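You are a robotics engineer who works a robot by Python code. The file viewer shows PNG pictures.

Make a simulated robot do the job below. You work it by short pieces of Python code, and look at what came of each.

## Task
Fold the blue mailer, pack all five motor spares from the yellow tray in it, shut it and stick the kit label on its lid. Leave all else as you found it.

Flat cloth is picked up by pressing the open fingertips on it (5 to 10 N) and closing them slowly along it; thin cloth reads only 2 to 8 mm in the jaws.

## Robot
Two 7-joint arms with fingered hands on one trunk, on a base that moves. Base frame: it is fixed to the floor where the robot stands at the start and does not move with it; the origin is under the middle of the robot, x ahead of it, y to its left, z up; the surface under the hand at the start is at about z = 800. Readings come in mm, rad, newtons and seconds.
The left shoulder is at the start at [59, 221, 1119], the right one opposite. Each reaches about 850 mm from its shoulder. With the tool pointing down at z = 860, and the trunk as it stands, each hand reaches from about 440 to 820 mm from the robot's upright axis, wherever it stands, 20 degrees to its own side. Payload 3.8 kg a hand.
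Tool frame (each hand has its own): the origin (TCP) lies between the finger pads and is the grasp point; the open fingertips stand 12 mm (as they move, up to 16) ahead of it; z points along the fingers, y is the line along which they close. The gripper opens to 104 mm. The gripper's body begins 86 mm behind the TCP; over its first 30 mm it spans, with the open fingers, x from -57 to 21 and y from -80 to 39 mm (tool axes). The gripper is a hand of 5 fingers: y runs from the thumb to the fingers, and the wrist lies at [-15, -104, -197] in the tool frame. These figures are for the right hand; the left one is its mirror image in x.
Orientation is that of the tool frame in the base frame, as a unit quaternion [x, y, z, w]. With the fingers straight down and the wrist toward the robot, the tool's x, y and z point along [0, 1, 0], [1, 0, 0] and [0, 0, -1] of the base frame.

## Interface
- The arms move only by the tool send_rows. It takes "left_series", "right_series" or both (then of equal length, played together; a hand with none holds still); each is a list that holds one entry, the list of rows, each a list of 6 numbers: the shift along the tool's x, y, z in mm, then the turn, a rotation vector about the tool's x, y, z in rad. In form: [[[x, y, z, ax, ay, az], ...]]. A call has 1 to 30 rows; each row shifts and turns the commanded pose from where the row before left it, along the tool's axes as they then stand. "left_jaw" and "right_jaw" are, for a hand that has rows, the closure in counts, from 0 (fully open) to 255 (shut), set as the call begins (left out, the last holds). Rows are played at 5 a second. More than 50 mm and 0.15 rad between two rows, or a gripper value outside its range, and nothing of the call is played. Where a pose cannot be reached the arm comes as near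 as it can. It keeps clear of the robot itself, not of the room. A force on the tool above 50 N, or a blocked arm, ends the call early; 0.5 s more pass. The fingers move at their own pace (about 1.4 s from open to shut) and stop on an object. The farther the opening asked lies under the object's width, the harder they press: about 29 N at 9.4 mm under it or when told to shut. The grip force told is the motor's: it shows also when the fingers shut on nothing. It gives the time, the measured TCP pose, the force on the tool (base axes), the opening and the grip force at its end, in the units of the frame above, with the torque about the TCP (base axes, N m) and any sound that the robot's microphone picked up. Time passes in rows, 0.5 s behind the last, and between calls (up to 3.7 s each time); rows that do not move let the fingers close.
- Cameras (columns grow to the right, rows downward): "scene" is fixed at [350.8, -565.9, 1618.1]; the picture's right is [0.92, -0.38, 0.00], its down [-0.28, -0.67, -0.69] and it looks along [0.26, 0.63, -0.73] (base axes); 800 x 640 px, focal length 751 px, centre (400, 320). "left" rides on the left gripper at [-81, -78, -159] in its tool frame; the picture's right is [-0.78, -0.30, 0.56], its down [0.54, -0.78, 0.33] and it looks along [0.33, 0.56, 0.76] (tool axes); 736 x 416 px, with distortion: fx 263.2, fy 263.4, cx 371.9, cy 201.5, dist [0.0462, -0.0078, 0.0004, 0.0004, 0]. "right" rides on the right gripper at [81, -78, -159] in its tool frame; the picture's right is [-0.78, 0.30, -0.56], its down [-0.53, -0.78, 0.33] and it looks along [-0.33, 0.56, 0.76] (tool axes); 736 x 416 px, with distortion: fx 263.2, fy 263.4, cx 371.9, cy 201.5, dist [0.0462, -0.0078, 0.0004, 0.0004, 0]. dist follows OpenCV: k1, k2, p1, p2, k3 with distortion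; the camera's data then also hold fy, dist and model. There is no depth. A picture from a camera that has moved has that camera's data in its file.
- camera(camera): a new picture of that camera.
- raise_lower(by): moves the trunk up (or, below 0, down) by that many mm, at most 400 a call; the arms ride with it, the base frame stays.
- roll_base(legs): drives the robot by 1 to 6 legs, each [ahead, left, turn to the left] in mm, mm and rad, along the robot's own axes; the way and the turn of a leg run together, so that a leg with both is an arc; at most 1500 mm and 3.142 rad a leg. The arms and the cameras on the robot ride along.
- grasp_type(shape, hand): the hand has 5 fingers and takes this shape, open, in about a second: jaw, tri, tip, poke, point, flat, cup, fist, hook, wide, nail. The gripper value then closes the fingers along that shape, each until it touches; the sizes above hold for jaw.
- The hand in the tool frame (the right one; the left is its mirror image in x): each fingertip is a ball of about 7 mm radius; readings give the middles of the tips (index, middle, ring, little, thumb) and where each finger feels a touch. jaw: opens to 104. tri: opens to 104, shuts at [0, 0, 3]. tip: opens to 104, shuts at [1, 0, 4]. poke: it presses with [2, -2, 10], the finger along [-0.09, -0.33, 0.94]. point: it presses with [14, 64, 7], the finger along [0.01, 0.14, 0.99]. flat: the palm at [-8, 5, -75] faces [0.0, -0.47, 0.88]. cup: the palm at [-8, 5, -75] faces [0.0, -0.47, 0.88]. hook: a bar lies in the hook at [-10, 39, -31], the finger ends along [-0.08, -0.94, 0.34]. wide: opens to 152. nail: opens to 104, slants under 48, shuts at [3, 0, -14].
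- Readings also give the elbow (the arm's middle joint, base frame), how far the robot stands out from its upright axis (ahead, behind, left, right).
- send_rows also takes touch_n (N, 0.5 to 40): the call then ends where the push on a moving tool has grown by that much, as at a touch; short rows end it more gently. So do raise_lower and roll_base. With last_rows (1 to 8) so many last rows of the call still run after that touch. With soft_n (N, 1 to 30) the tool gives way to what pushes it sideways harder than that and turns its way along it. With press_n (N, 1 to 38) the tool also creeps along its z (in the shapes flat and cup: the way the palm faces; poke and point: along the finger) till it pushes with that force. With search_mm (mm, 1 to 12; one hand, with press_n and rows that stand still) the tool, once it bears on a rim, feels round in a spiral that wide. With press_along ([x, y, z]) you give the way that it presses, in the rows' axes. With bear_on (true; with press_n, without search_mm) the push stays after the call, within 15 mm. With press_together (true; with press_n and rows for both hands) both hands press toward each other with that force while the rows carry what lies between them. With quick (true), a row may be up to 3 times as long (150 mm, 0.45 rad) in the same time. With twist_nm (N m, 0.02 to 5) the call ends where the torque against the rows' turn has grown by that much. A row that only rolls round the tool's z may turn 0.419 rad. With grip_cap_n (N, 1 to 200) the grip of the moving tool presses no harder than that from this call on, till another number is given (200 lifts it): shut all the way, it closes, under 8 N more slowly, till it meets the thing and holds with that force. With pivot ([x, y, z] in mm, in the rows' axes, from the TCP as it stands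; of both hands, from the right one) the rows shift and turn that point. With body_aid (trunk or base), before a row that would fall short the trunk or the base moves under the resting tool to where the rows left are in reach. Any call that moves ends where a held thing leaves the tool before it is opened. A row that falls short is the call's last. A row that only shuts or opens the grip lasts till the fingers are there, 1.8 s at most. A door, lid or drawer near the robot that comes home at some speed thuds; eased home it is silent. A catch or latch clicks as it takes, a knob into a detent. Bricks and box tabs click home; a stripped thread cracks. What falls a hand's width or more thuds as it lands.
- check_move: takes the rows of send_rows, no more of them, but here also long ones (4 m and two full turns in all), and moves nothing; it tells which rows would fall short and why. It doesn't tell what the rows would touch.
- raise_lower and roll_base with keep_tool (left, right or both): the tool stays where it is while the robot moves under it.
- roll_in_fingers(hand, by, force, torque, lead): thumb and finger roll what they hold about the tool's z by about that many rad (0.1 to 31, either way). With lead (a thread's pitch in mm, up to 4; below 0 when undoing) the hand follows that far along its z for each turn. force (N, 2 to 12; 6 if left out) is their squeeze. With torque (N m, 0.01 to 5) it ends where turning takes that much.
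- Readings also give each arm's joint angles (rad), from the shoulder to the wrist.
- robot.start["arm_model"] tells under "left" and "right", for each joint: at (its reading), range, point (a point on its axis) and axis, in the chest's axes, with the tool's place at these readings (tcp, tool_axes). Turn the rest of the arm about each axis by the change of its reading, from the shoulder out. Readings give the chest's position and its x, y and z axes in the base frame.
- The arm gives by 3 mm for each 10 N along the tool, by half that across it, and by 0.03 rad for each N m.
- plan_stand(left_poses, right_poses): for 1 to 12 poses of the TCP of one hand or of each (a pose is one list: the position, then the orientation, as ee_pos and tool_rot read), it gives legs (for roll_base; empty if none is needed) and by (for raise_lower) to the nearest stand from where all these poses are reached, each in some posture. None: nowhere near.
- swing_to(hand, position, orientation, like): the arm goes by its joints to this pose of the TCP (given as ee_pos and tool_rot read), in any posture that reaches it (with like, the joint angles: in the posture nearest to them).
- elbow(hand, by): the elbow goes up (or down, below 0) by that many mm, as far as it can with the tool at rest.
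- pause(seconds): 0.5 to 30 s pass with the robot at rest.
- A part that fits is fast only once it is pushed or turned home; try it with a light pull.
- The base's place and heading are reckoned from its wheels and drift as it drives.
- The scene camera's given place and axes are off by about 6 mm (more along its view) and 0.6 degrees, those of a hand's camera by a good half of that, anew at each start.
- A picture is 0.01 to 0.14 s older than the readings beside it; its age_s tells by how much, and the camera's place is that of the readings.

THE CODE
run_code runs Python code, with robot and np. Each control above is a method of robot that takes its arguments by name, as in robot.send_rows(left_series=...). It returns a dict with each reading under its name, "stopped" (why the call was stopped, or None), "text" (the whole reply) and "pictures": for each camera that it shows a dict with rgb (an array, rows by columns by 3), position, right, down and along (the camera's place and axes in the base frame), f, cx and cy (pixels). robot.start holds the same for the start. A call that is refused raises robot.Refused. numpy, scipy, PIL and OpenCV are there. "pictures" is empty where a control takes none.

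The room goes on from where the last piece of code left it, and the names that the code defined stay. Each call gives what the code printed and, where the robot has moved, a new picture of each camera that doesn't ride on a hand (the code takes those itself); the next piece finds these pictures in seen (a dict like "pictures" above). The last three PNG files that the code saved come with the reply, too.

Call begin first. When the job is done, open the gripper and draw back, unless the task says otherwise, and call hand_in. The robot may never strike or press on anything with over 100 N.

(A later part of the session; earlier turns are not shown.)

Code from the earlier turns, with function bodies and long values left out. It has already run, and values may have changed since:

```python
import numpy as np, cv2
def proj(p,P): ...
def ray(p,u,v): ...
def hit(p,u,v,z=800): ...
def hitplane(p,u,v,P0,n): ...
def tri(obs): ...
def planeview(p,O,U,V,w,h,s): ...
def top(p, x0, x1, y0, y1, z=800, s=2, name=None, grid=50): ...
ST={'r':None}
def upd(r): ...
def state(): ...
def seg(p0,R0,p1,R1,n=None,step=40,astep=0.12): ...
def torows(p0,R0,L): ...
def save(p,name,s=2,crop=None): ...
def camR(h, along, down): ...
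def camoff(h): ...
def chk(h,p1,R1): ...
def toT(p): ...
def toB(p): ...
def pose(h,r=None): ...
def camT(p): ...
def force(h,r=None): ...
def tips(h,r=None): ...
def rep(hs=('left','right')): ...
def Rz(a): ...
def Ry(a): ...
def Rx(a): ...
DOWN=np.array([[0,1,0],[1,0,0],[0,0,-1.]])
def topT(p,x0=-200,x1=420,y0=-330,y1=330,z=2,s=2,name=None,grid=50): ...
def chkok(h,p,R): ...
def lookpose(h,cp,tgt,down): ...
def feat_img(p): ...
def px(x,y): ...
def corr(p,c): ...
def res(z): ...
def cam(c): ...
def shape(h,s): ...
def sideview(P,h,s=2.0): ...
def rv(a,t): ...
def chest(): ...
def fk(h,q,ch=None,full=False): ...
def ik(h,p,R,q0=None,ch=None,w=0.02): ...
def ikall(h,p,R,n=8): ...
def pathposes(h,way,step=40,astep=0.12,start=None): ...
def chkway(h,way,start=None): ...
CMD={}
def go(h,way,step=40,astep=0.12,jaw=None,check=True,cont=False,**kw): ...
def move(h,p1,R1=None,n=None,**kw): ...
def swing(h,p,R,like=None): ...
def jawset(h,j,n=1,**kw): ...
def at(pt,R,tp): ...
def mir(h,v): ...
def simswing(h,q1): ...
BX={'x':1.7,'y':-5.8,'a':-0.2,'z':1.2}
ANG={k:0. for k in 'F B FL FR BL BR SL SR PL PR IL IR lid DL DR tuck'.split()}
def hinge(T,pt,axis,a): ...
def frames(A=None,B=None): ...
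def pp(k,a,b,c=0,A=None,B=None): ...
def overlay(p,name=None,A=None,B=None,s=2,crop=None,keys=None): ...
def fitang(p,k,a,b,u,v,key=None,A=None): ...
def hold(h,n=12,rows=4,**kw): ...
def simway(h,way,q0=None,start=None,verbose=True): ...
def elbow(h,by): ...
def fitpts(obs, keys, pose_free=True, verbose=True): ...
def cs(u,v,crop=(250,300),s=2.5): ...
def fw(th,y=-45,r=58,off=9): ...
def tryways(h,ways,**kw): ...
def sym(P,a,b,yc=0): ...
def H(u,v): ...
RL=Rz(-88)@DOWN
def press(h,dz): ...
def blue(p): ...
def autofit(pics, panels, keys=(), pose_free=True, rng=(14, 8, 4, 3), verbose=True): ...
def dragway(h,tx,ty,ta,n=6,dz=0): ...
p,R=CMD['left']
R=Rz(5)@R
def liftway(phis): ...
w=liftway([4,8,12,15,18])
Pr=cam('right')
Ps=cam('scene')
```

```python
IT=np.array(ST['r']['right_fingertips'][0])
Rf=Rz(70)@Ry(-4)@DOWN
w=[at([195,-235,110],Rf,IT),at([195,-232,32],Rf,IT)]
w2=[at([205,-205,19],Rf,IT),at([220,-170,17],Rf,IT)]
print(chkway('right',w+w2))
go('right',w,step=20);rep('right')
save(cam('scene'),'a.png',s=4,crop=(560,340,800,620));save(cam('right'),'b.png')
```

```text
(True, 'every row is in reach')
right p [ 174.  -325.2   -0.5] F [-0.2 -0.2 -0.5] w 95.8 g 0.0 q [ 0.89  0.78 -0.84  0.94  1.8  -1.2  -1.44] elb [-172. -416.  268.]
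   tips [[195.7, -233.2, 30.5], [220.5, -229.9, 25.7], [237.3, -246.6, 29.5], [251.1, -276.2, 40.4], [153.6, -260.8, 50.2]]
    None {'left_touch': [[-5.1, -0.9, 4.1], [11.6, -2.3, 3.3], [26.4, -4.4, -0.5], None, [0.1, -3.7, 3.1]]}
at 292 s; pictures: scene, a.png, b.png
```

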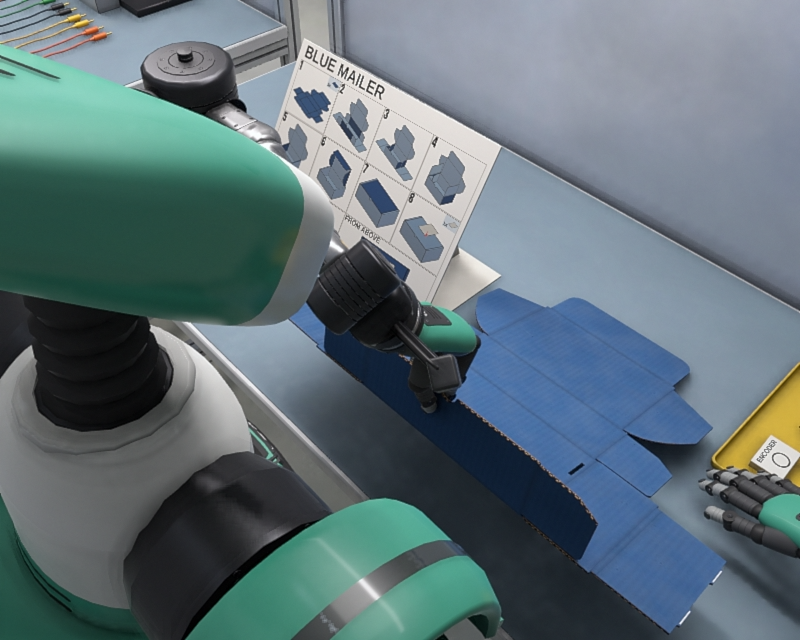

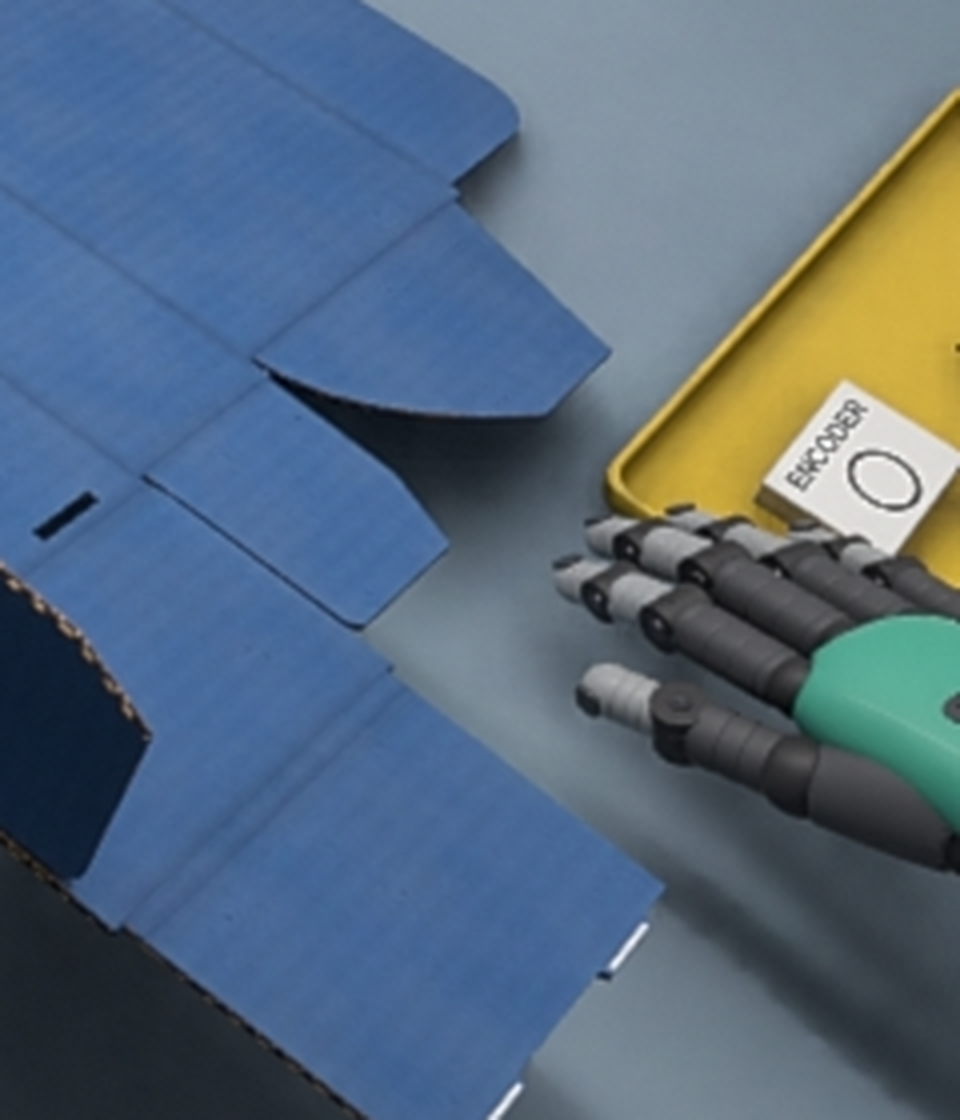

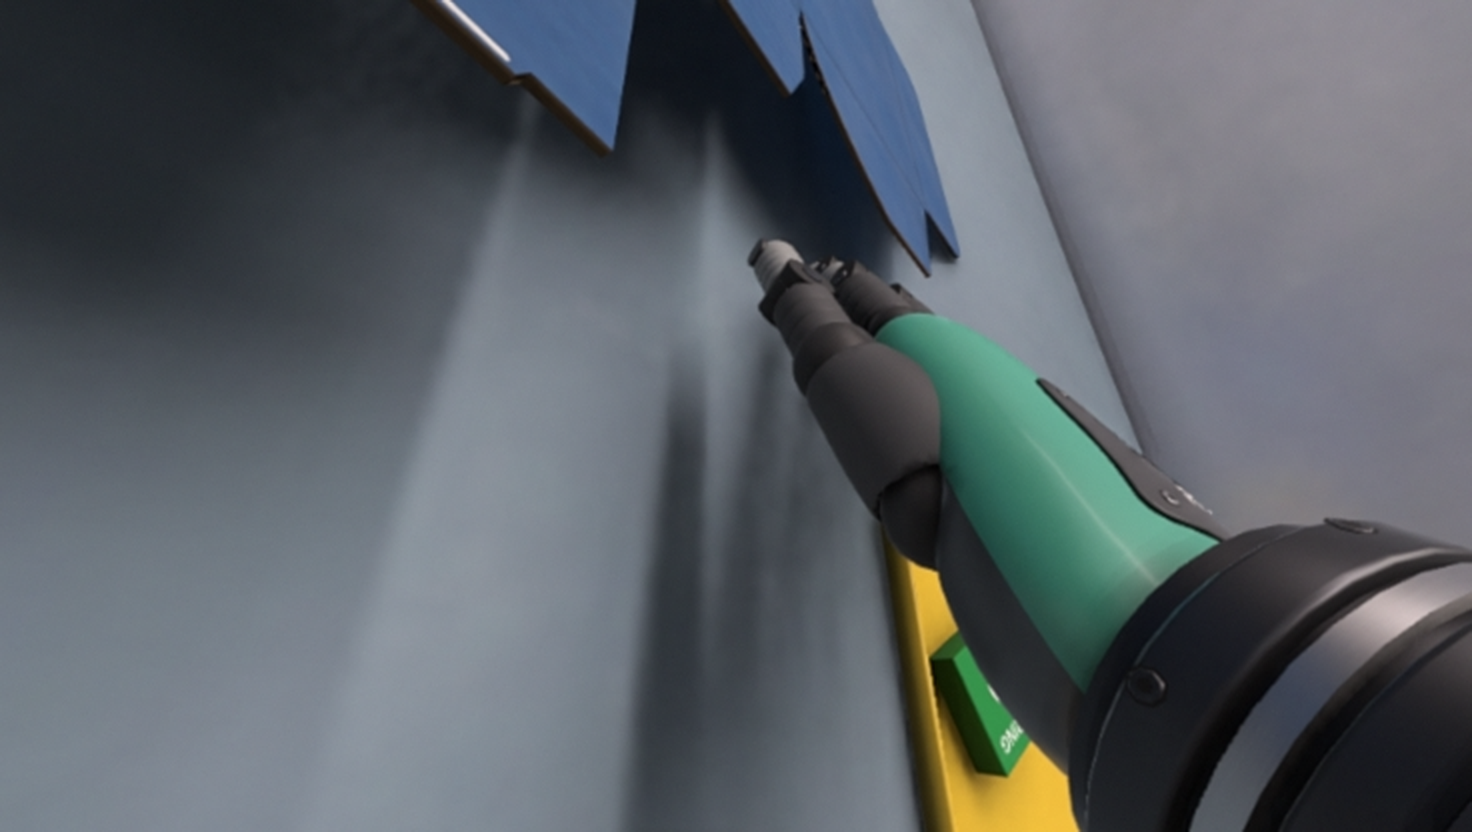

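```python
w2=[at([205,-205,20],Rf,IT),at([220,-166,17],Rf,IT)]
go('right',w2,step=8,cont=True);state();rep('right')
p=CMD['left'][0];R=Rz(5)@Rz(-10.5)@DOWN
R=Ry(-18*0.25)@CMD['left'][1]
go('left',liftway([15,12,9]),step=10,cont=True);state();rep()
save(cam('right'),'b.png')
```

```text
right p [ 198.4 -257.6  -14.9] F [ 0.1  0.2 -0.1] w 95.8 g 0.2 q [ 0.92  0.64 -0.88  0.9   1.72 -1.13 -1.35] elb [-148. -379.  256.]
   tips [[219.8, -165.6, 16.1], [244.7, -163.8, 10.9], [261.5, -178.9, 15.1], [275.3, -208.4, 26.0], [177.7, -193.3, 35.8]]
    None {'left_touch': [[-5.3, -1.1, 3.9], [10.1, -4.0, 2.2], [25.5, -5.3, 0.2], None, [0.0, -5.1, 3.4]]}
left p [-72.5  -0.4 127. ] F [-0.   0.3  0. ] w 0.0 g 25.2 q [ 1.57  0.52 -1.81  2.44  0.73 -1.63  1.88] elb [-73. 340. 376.]
   tips [[-70.3, -6.4, 123.2], [-69.6, 10.7, 124.1], [-71.7, 27.2, 127.3], [-66.0, 40.9, 138.8], [-81.7, 0.3, 123.9]]
right p [ 198.3 -257.8  -15.1] F [-0.1 -0.2 -0.5] w 95.8 g 0.0 q [ 0.93  0.64 -0.88  0.91  1.71 -1.13 -1.35] elb [-147. -383.  253.]
   tips [[219.9, -165.8, 15.7], [244.3, -163.8, 11.0], [261.5, -179.1, 14.7], [275.3, -208.7, 25.8], [177.8, -193.3, 35.4]]
    None {'left_touch': [[-7.2, -0.7, 3.5], [10.3, -2.5, 2.9], [25.4, -5.5, 0.1], None, [0.2, -5.2, 2.8]], 'right_touch': [None, [-8.8, 89.7, -47.1], None, None, None]}
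at 298 s; pictures: scene, b.png
```

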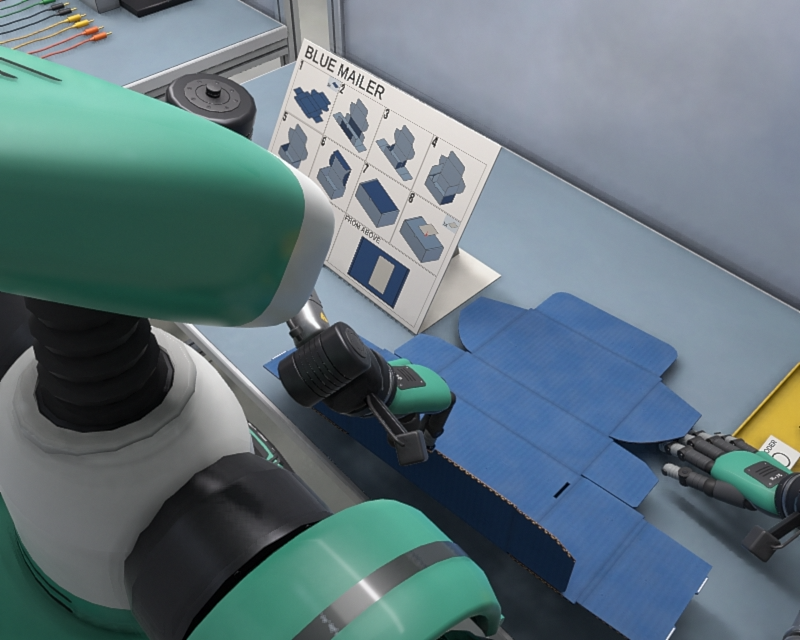

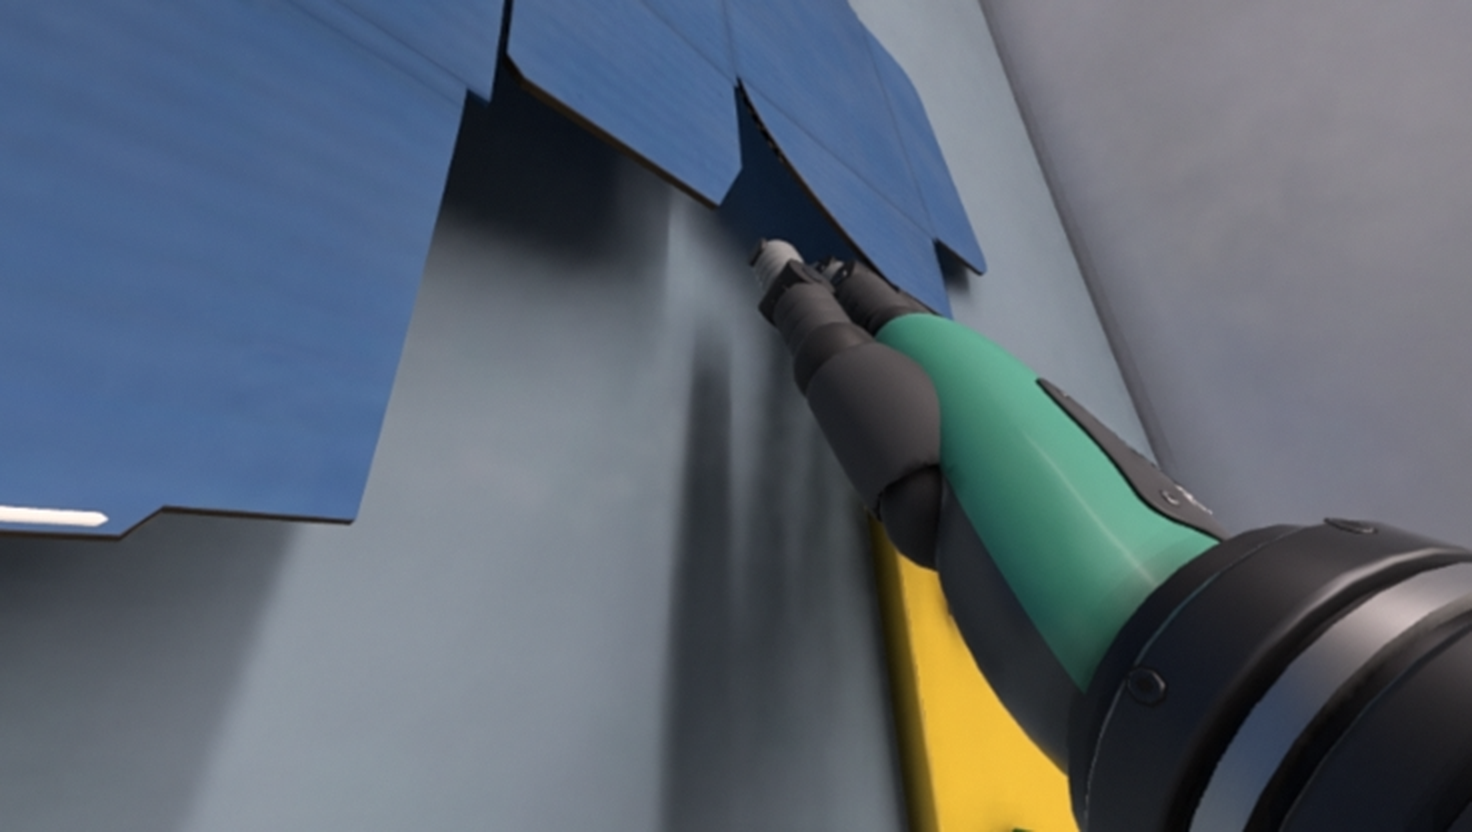

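```python
go('left',liftway([6,3,0.3]),step=10,cont=True);state();rep()
Ps=cam('scene');save(Ps,'a.png',s=2.5,crop=(250,260,800,640))
jawset('left',100,3);state();rep()
save(cam('right'),'b.png')
```

```text
left p [-87.    0.5  59.8] F [0.3 0.4 0.1] w 0.0 g 25.2 q [ 1.46  0.46 -2.    2.38  0.47 -1.61  1.98] elb [-71. 320. 341.]
   tips [[-84.6, -5.6, 56.1], [-83.9, 10.0, 57.6], [-86.6, 26.9, 61.5], [-81.0, 41.7, 71.9], [-96.5, 0.3, 56.3]]
right p [ 198.5 -258.   -15.1] F [ 0.3 -0.5 -0.6] w 95.8 g 0.0 q [ 0.93  0.64 -0.88  0.9   1.71 -1.13 -1.35] elb [-147. -378.  256.]
   tips [[219.7, -165.1, 14.5], [244.6, -161.9, 11.7], [261.8, -179.3, 14.7], [275.5, -208.9, 25.8], [178.0, -193.5, 35.4]]
    None {'left_touch': [[-7.3, 0.1, 3.9], [9.4, -2.8, 3.9], [25.9, -6.6, -1.1], None, [0.1, -4.7, 2.5]], 'right_touch': [[12.1, 97.3, -34.1], None, None, None, None]}
left p [-87.    0.5  59.8] F [-0.   0.  -0.4] w 62.4 g 0.1 q [ 1.46  0.46 -2.    2.38  0.47 -1.61  1.98] elb [-71. 320. 341.]
   tips [[-48.6, -9.5, 55.1], [-48.4, 7.5, 55.7], [-45.0, 24.3, 60.4], [-42.3, 39.3, 72.3], [-126.6, 4.0, 56.9]]
right p [ 198.5 -258.   -15. ] F [ 0.  0. -0.] w 96.0 g 0.1 q [ 0.93  0.64 -0.88  0.9   1.71 -1.13 -1.35] elb [-147. -378.  256.]
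   tips [[220.4, -166.3, 15.9], [244.6, -161.9, 11.8], [261.8, -179.3, 14.8], [275.5, -208.9, 25.9], [178.0, -193.5, 35.5]]
    None {'right_touch': [[9.6, 100.1, -31.2], None, None, None, None]}
at 303 s; pictures: scene, a.png, b.png
```

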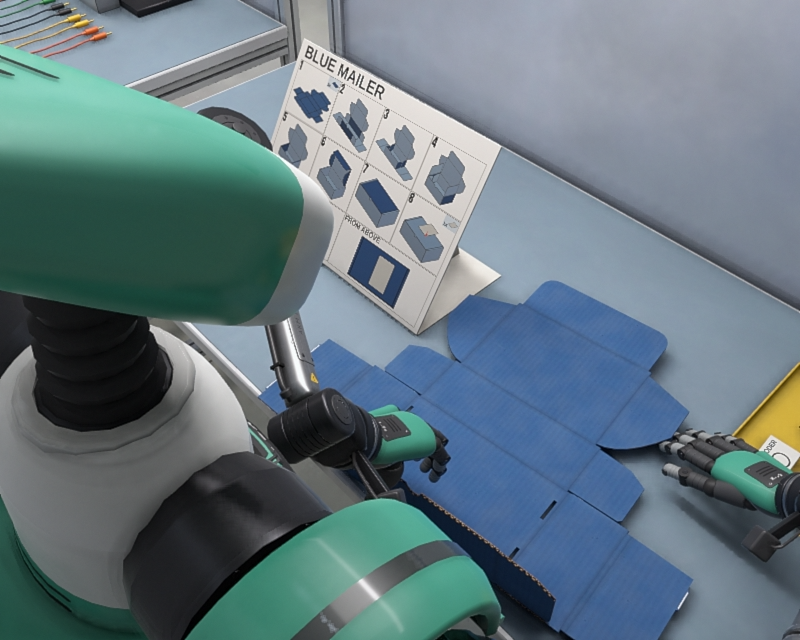

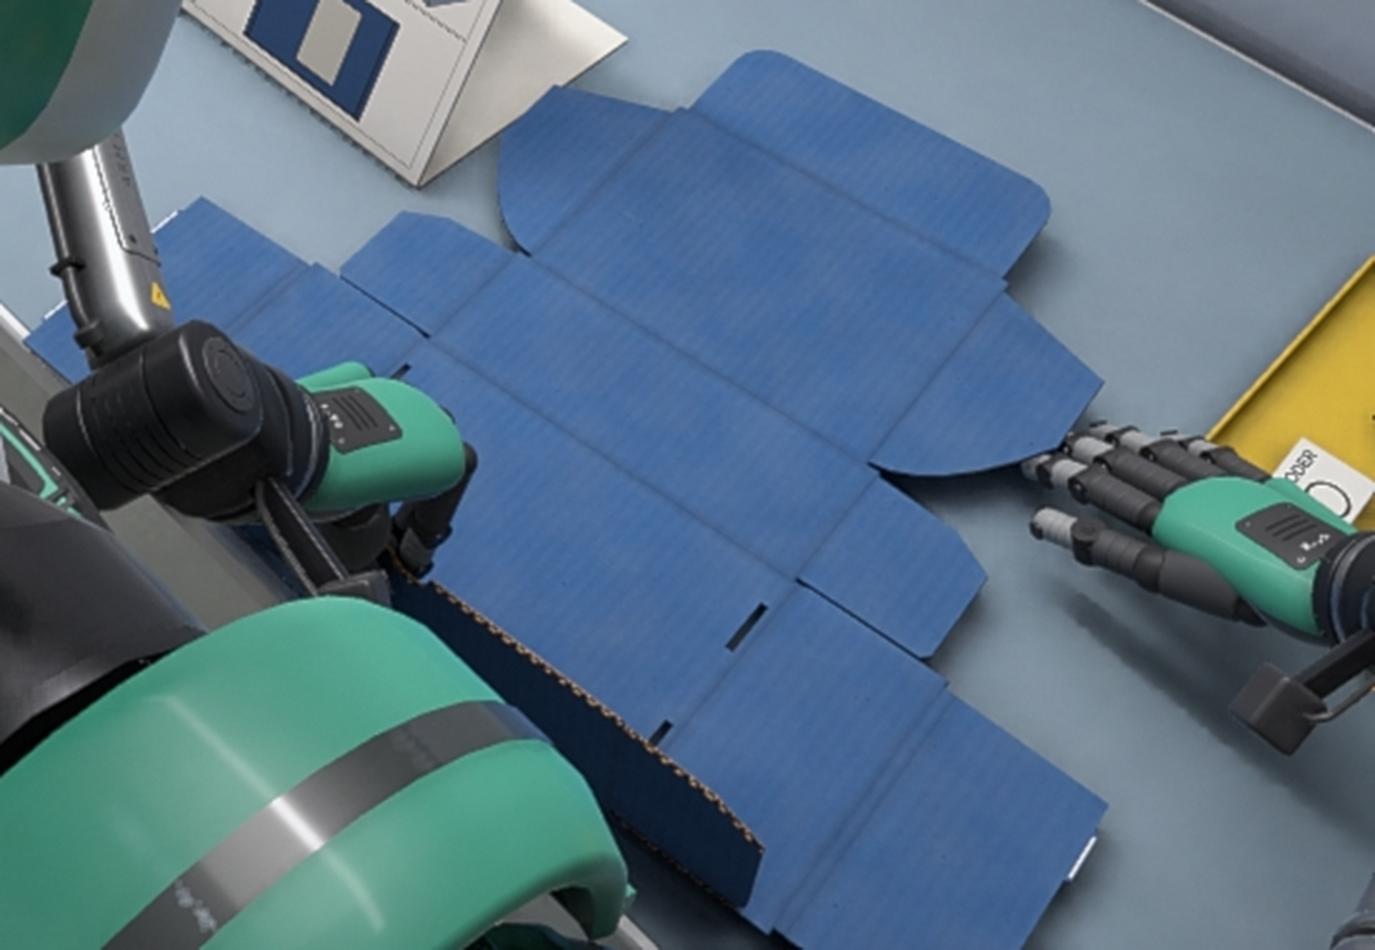

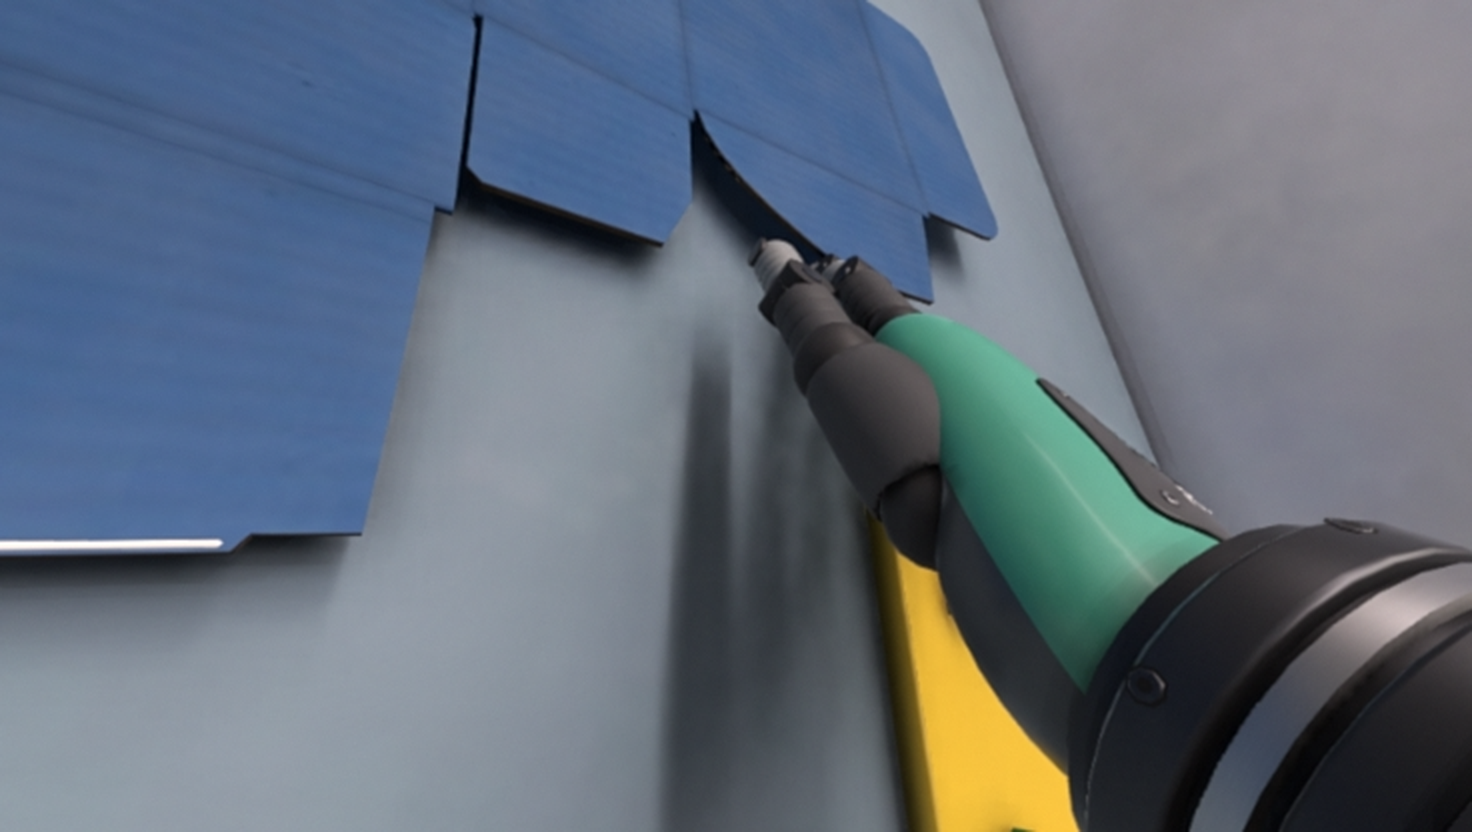

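```python
p,R=pose('left')
tryways('left',[[(p+[10,0,70],R),([-20,20,135],Rz(-45)@DOWN),([-20,20,120],RL)]],jaw=60);rep('left')
go('left',[([-20,20,32],RL)],jaw=0);rep('left')
go('left',[([-20,20,4],RL)],step=3,cont=True);state();rep()
Pl=cam('left');Pr=cam('right');Ps=cam('scene')
BX.update(x=-12,y=-8,a=5);ANG['B']=7;autofit([Ps],['IR','IL','DL','tuck','BL'],['B']);autofit([Pl,Pr],['IR','IL','BR','tuck'],['B'])
overlay(Ps,'a.png',crop=(250,260,800,640),s=2.5);overlay(Pr,'b.png')
```

```text
left p [-20.9  17.6 120.1] F [0.2 0.  0.4] w 78.9 g 0.2 q [ 1.8   0.83 -2.    2.13  1.72 -0.62 -0.39] elb [-122.  413.  427.]
   tips [[-25.7, -28.3, 116.7], [-8.2, -29.1, 116.1], [8.4, -28.2, 119.7], [22.7, -26.0, 133.6], [-22.7, 65.8, 117.3]]
left p [-21.6  20.5  33.2] F [-0.1 -0.6  0.7] w 98.7 g 0.0 q [ 1.66  0.74 -2.12  2.    1.6  -0.46 -0.42] elb [-104.  397.  390.]
   tips [[-26.6, -37.5, 30.4], [-8.7, -37.8, 28.5], [8.3, -38.8, 31.4], [21.7, -32.1, 50.2], [-24.4, 80.4, 32.8]]
    None {'right_touch': [None, [-11.2, 100.5, -7.3], None, None, None]}
left p [-18.   20.2  13. ] F [-1.2  5.4 17.9] w 98.1 g 0.1 q [ 1.59  0.74 -2.11  1.96  1.6  -0.41 -0.48] elb [-108.  395.  375.]
   tips [[-22.9, -37.8, 12.0], [-5.1, -37.9, 10.5], [12.0, -39.0, 13.5], [25.1, -31.7, 32.3], [-20.7, 80.1, 10.6]]
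right p [ 196.7 -256.8  -12.2] F [0.  0.3 0.4] w 0.0 g 0.1 q [ 0.94  0.65 -0.91  0.9   1.74 -1.12 -1.36] elb [-146. -384.  256.]
   tips [[216.8, -167.2, 15.4], [241.2, -165.2, 10.2], [259.8, -178.0, 17.7], [273.5, -207.5, 28.8], [176.0, -192.3, 38.2]]
    None {'left_touch': [None, [8.1, 59.5, 12.1], None, None, [0.2, -60.6, 8.3]]}
{'x': -7.0, 'y': -4.6, 'a': 8.2, 'z': 1.2} {'B': 0.4} n [171] med 0.47
{'x': -9.0, 'y': -6.0, 'a': 8.0, 'z': 1.2} {'B': 1.0} n [49, 87] med 0.54
at 311 s; pictures: scene, a.png, b.png
```

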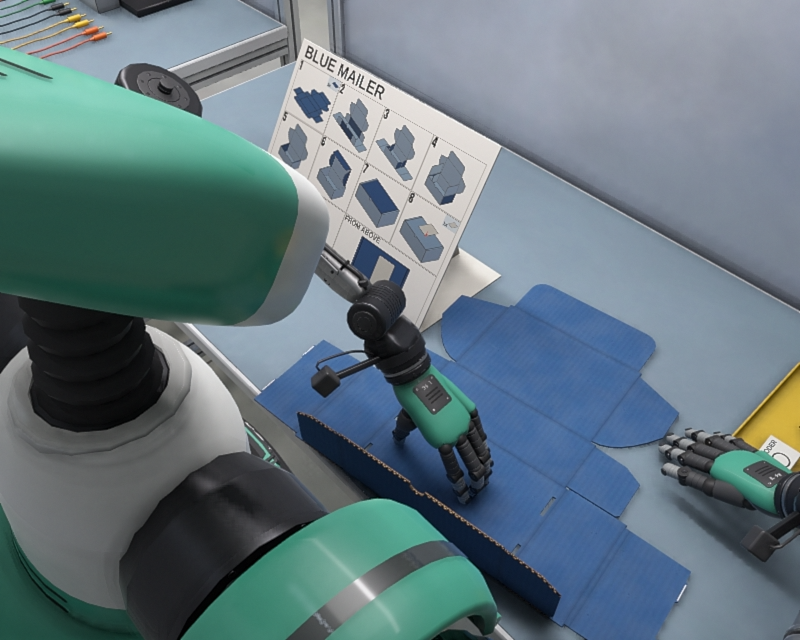

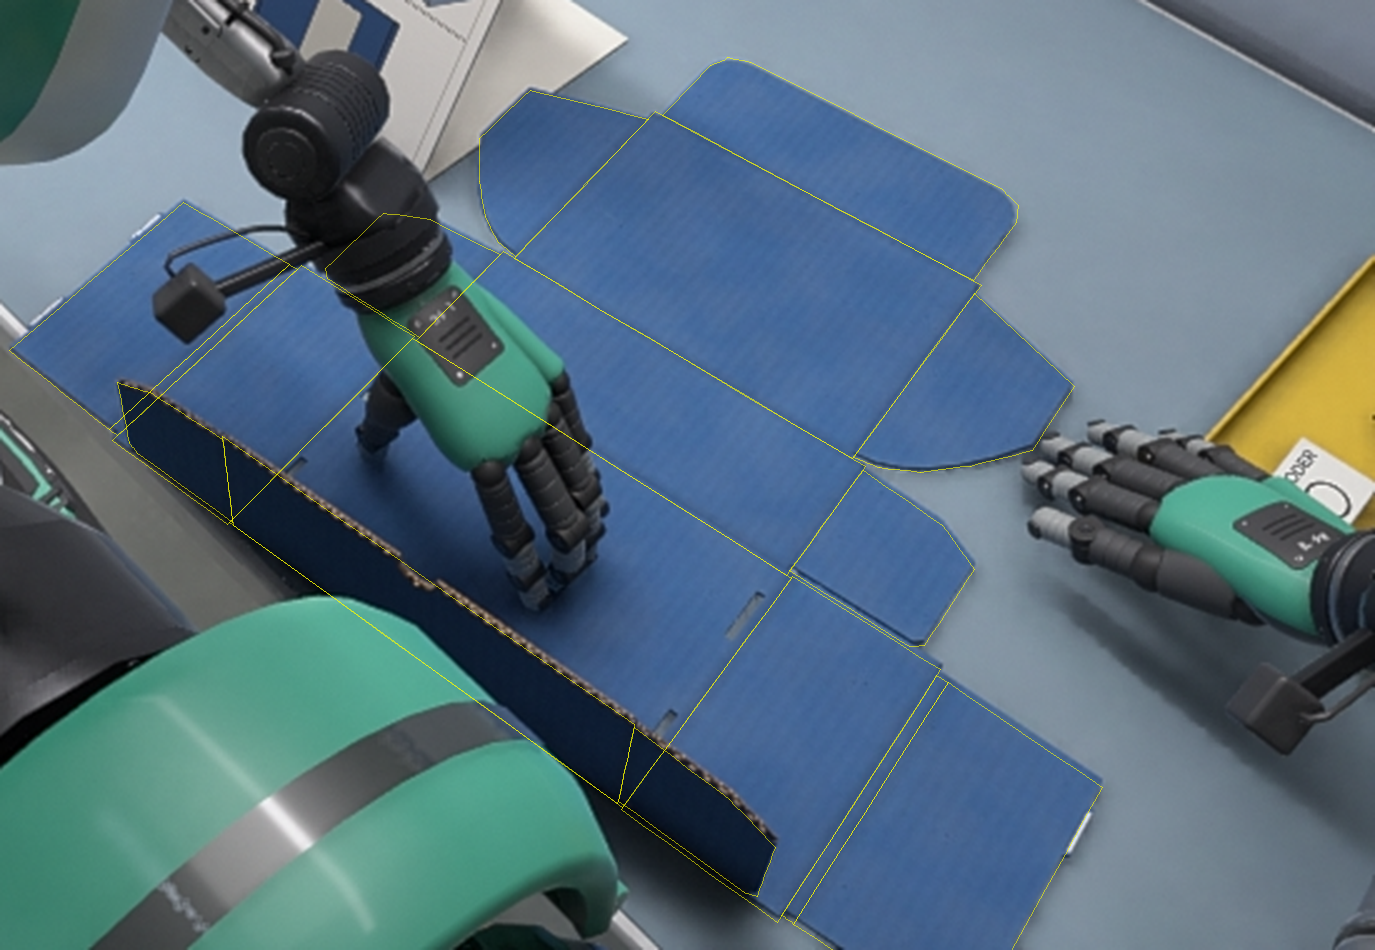

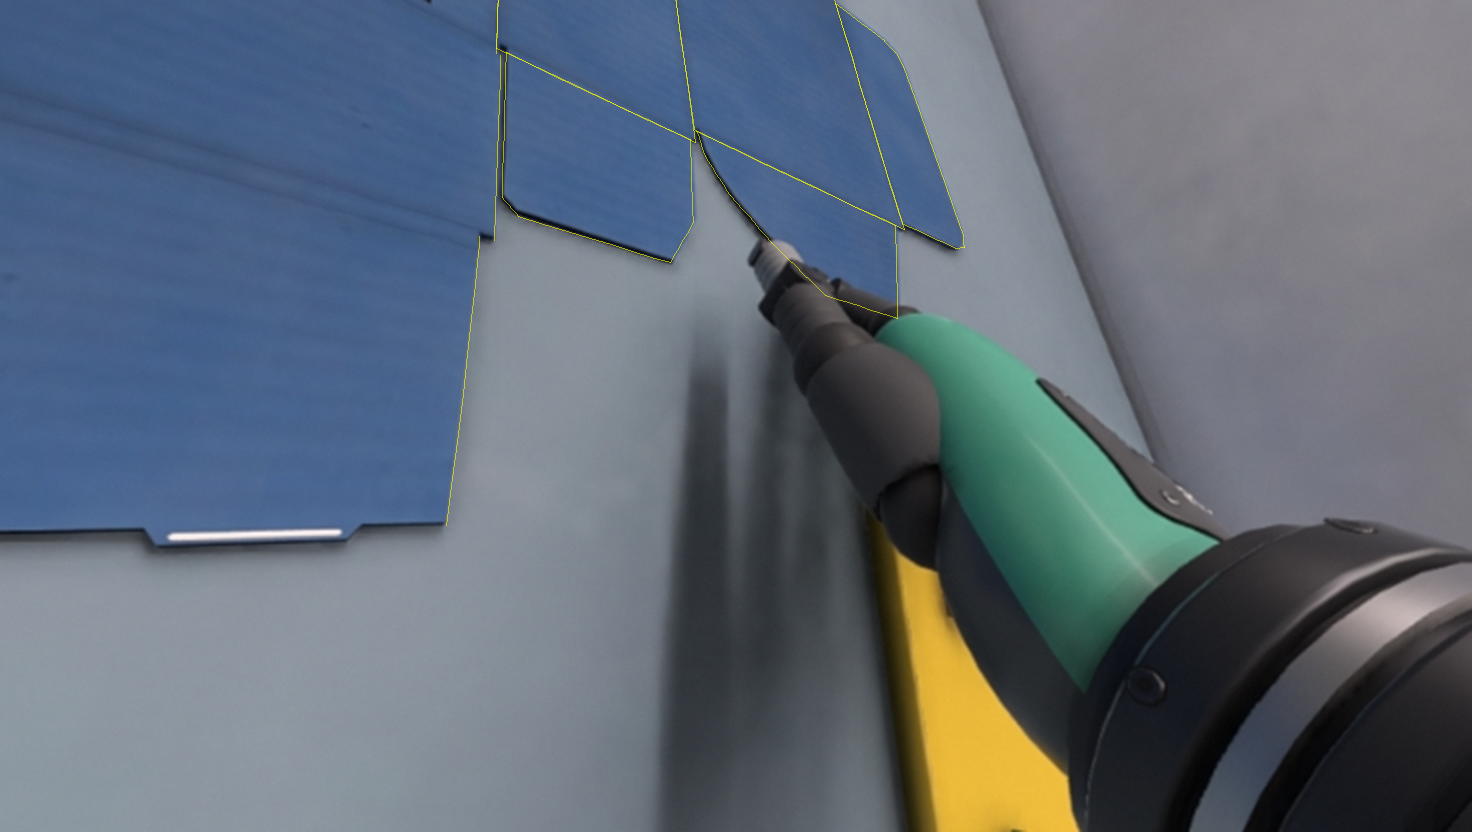

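```python
p,R=pose('right');go('right',[(p+[-15,-35,15],R),([110,-280,130],Rz(55)@DOWN)],step=20)
shape('right','nail');jawset('right',140,3);print(ST['r']['right_fingertips'])
p,R=pose('left');go('left',[(p+[0,0,20],R),([-15,20,135],R)],step=25)
ANG['B']=0
Rp=Rz(BX['a']+3)@DOWN
w=pp('F',-58,14);print(w)
go('left',[([w[0]+25,w[1],135],Rz(-40)@DOWN),([w[0]+4,w[1],122],Rp)],jaw=110);rep('left')
go('left',[(w+[4,0,0],Rp)],step=15);rep('left')
jawset('left',255,3,grip_cap_n=25);state();rep('left')
```

```text
[[0.9, 30.6, -14.0], [-8.4, -3.9, -46.5], [-25.3, -6.6, -54.9], [-37.4, -7.2, -62.1], [1.3, -31.1, -14.1]]
[-88.54096331  -3.1324983   59.17677117]
left p [-84.6  -3.2 120.2] F [-0.2  0.1 -0.2] w 59.0 g 0.1 q [ 1.57  0.34 -1.84  2.39  0.79 -1.85  2.25] elb [-54. 289. 373.]
   tips [[-47.4, -2.1, 116.3], [-51.4, 15.2, 116.2], [-53.1, 31.5, 120.2], [-57.5, 44.9, 130.7], [-121.2, -10.4, 116.9]]
left p [-85.1  -2.5  60.1] F [-0.1 -0.3  0.2] w 59.0 g 0.1 q [ 1.48  0.31 -2.    2.3   0.63 -1.77  2.29] elb [-58. 280. 344.]
   tips [[-47.9, -1.4, 56.3], [-51.9, 15.9, 56.2], [-53.6, 32.2, 60.2], [-57.9, 45.6, 70.7], [-121.7, -9.7, 56.7]]
left p [-85.   -2.9  60.1] F [-0.   0.3 -0.2] w 0.0 g 25.0 q [ 1.48  0.31 -2.    2.3   0.64 -1.76  2.28] elb [-58. 280. 344.]
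   tips [[-81.9, -7.5, 57.0], [-84.8, 10.5, 56.7], [-87.0, 25.4, 60.1], [-52.4, 47.2, 72.1], [-94.1, -4.3, 57.7]]
    None {'left_touch': [[-4.7, -1.6, 4.2], [11.4, -1.9, 2.8], [28.4, -3.2, 0.3], None, [0.0, -4.8, 2.3]]}
at 328 s; pictures: scene
```

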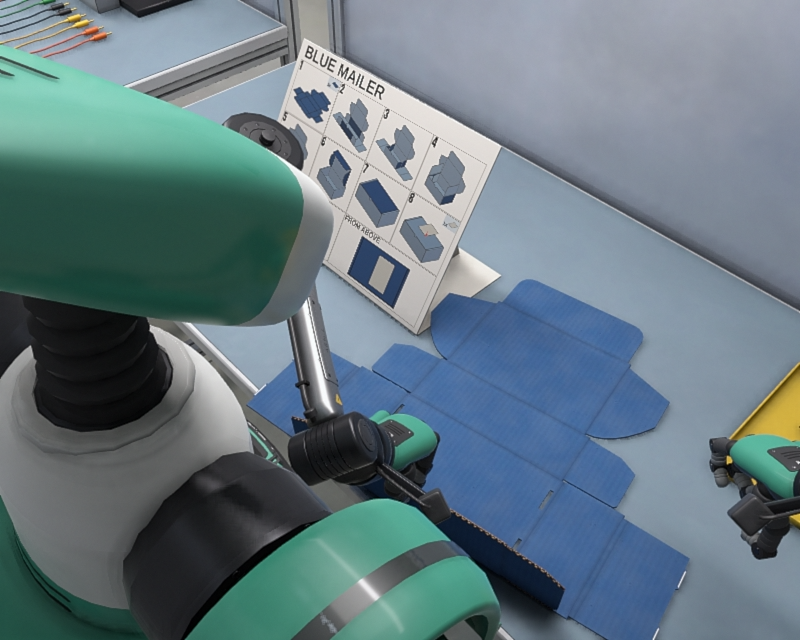

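```python
CMD['left']=pose('left');p,R=CMD['left'];BX['a']=11
go('left',[(p+[0,0,8],R)],step=4,cont=True)
for a in (-8,-14,-18,-21,-24):
    go('left',[(p+[0,a*0.3,8],Rz(a)@R)],step=3,astep=0.025,cont=True);state()
    Ps=cam('scene');BX['a']-=2;autofit([Ps],['DL','DR','tuck','IR'],rng=(25,14,8,4,3))
    if BX['a']<0.5: break
rep('left')
```

```text
{'x': -9.3, 'y': -6.0, 'a': 10.0, 'z': 1.2} {} n [153] med 0.48
{'x': -10.3, 'y': -15.3, 'a': 4.6, 'z': 1.2} {} n [144] med 0.44
{'x': -11.0, 'y': -20.0, 'a': 1.5, 'z': 1.2} {} n [140] med 0.49
{'x': -12.9, 'y': -25.7, 'a': -1.5, 'z': 1.2} {} n [137] med 0.49
left p [-85.6 -10.9  68.9] F [ 0.1  0.3 -0.5] w 0.0 g 24.9 q [ 1.6   0.4  -2.07  2.38  0.54 -1.52  2.01] elb [-59. 302. 377.]
   tips [[-83.9, -16.4, 65.3], [-81.8, -1.1, 67.0], [-80.6, 15.7, 71.0], [-37.3, 24.3, 81.1], [-95.7, -8.9, 66.7]]
    None {'left_touch': [[-5.8, -1.6, 4.3], [9.0, -2.8, 2.0], [25.9, -6.3, -1.2], None, [-0.4, -5.2, 1.0]]}
at 336 s; pictures: scene
```

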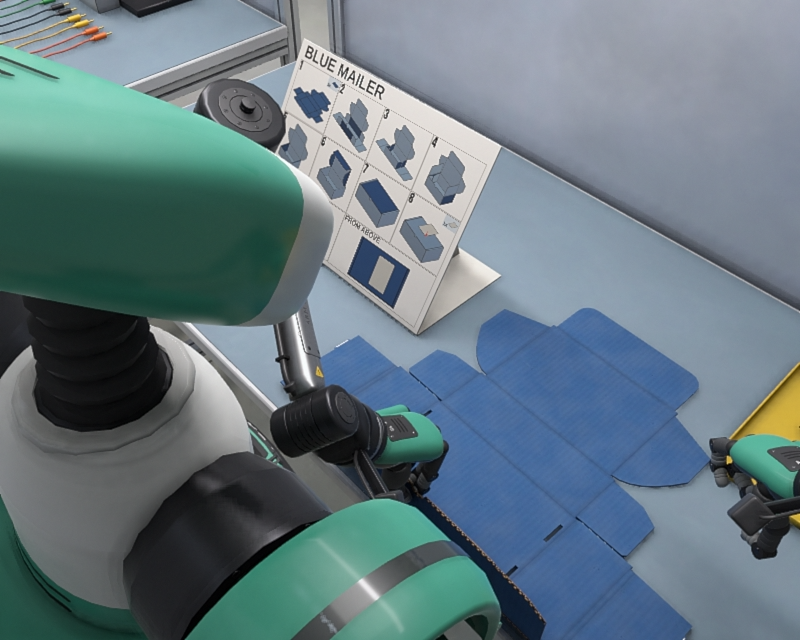

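```python
p,R=CMD['left'];R=Rz(7)@R;p=p+[0,4,0]
go('left',[(p,R)],astep=0.03,cont=True)
def liftway(phis,p=p,R=R):
    w=[]
    for ph in phis:
        q=Ry(ph)@np.array([-456,0,58.]);w.append((np.array([370+q[0],p[1],q[2]]),Ry(ph*0.25)@R))
    return w
go('left',liftway([4,8,12,15,17]),step=15,cont=True);state();rep()
Pr=cam('right');save(Pr,'a.png');Ps=cam('scene');save(Ps,'b.png',s=5,crop=(560,340,780,600))
```

```text
left p [-51.1  -3.8 190.4] F [-0.  -0.2 -0.5] w 0.0 g 24.4 q [ 1.76  0.52 -1.7   2.39  1.03 -1.59  1.84] elb [-73. 336. 433.]
   tips [[-50.0, -9.7, 187.6], [-48.7, 6.4, 188.2], [-48.1, 22.9, 191.6], [-6.7, 37.0, 199.1], [-61.9, -2.2, 187.4]]
right p [ 112.  -280.5  127.5] F [-0.4  0.  -0.3] w 47.0 g 0.1 q [ 0.84  1.2  -0.84  1.75  1.66 -1.03 -0.62] elb [-245. -490.  328.]
   tips [[128.8, -254.9, 141.4], [116.6, -288.4, 174.0], [128.9, -300.3, 182.5], [138.5, -307.7, 189.7], [93.1, -305.2, 141.7]]
    None {'left_touch': [[-7.4, -2.9, 2.9], [10.0, -2.2, 1.5], [27.4, -3.4, -0.6], None, [1.0, -5.8, 3.9]]}
at 341 s; pictures: scene, a.png, b.png
```

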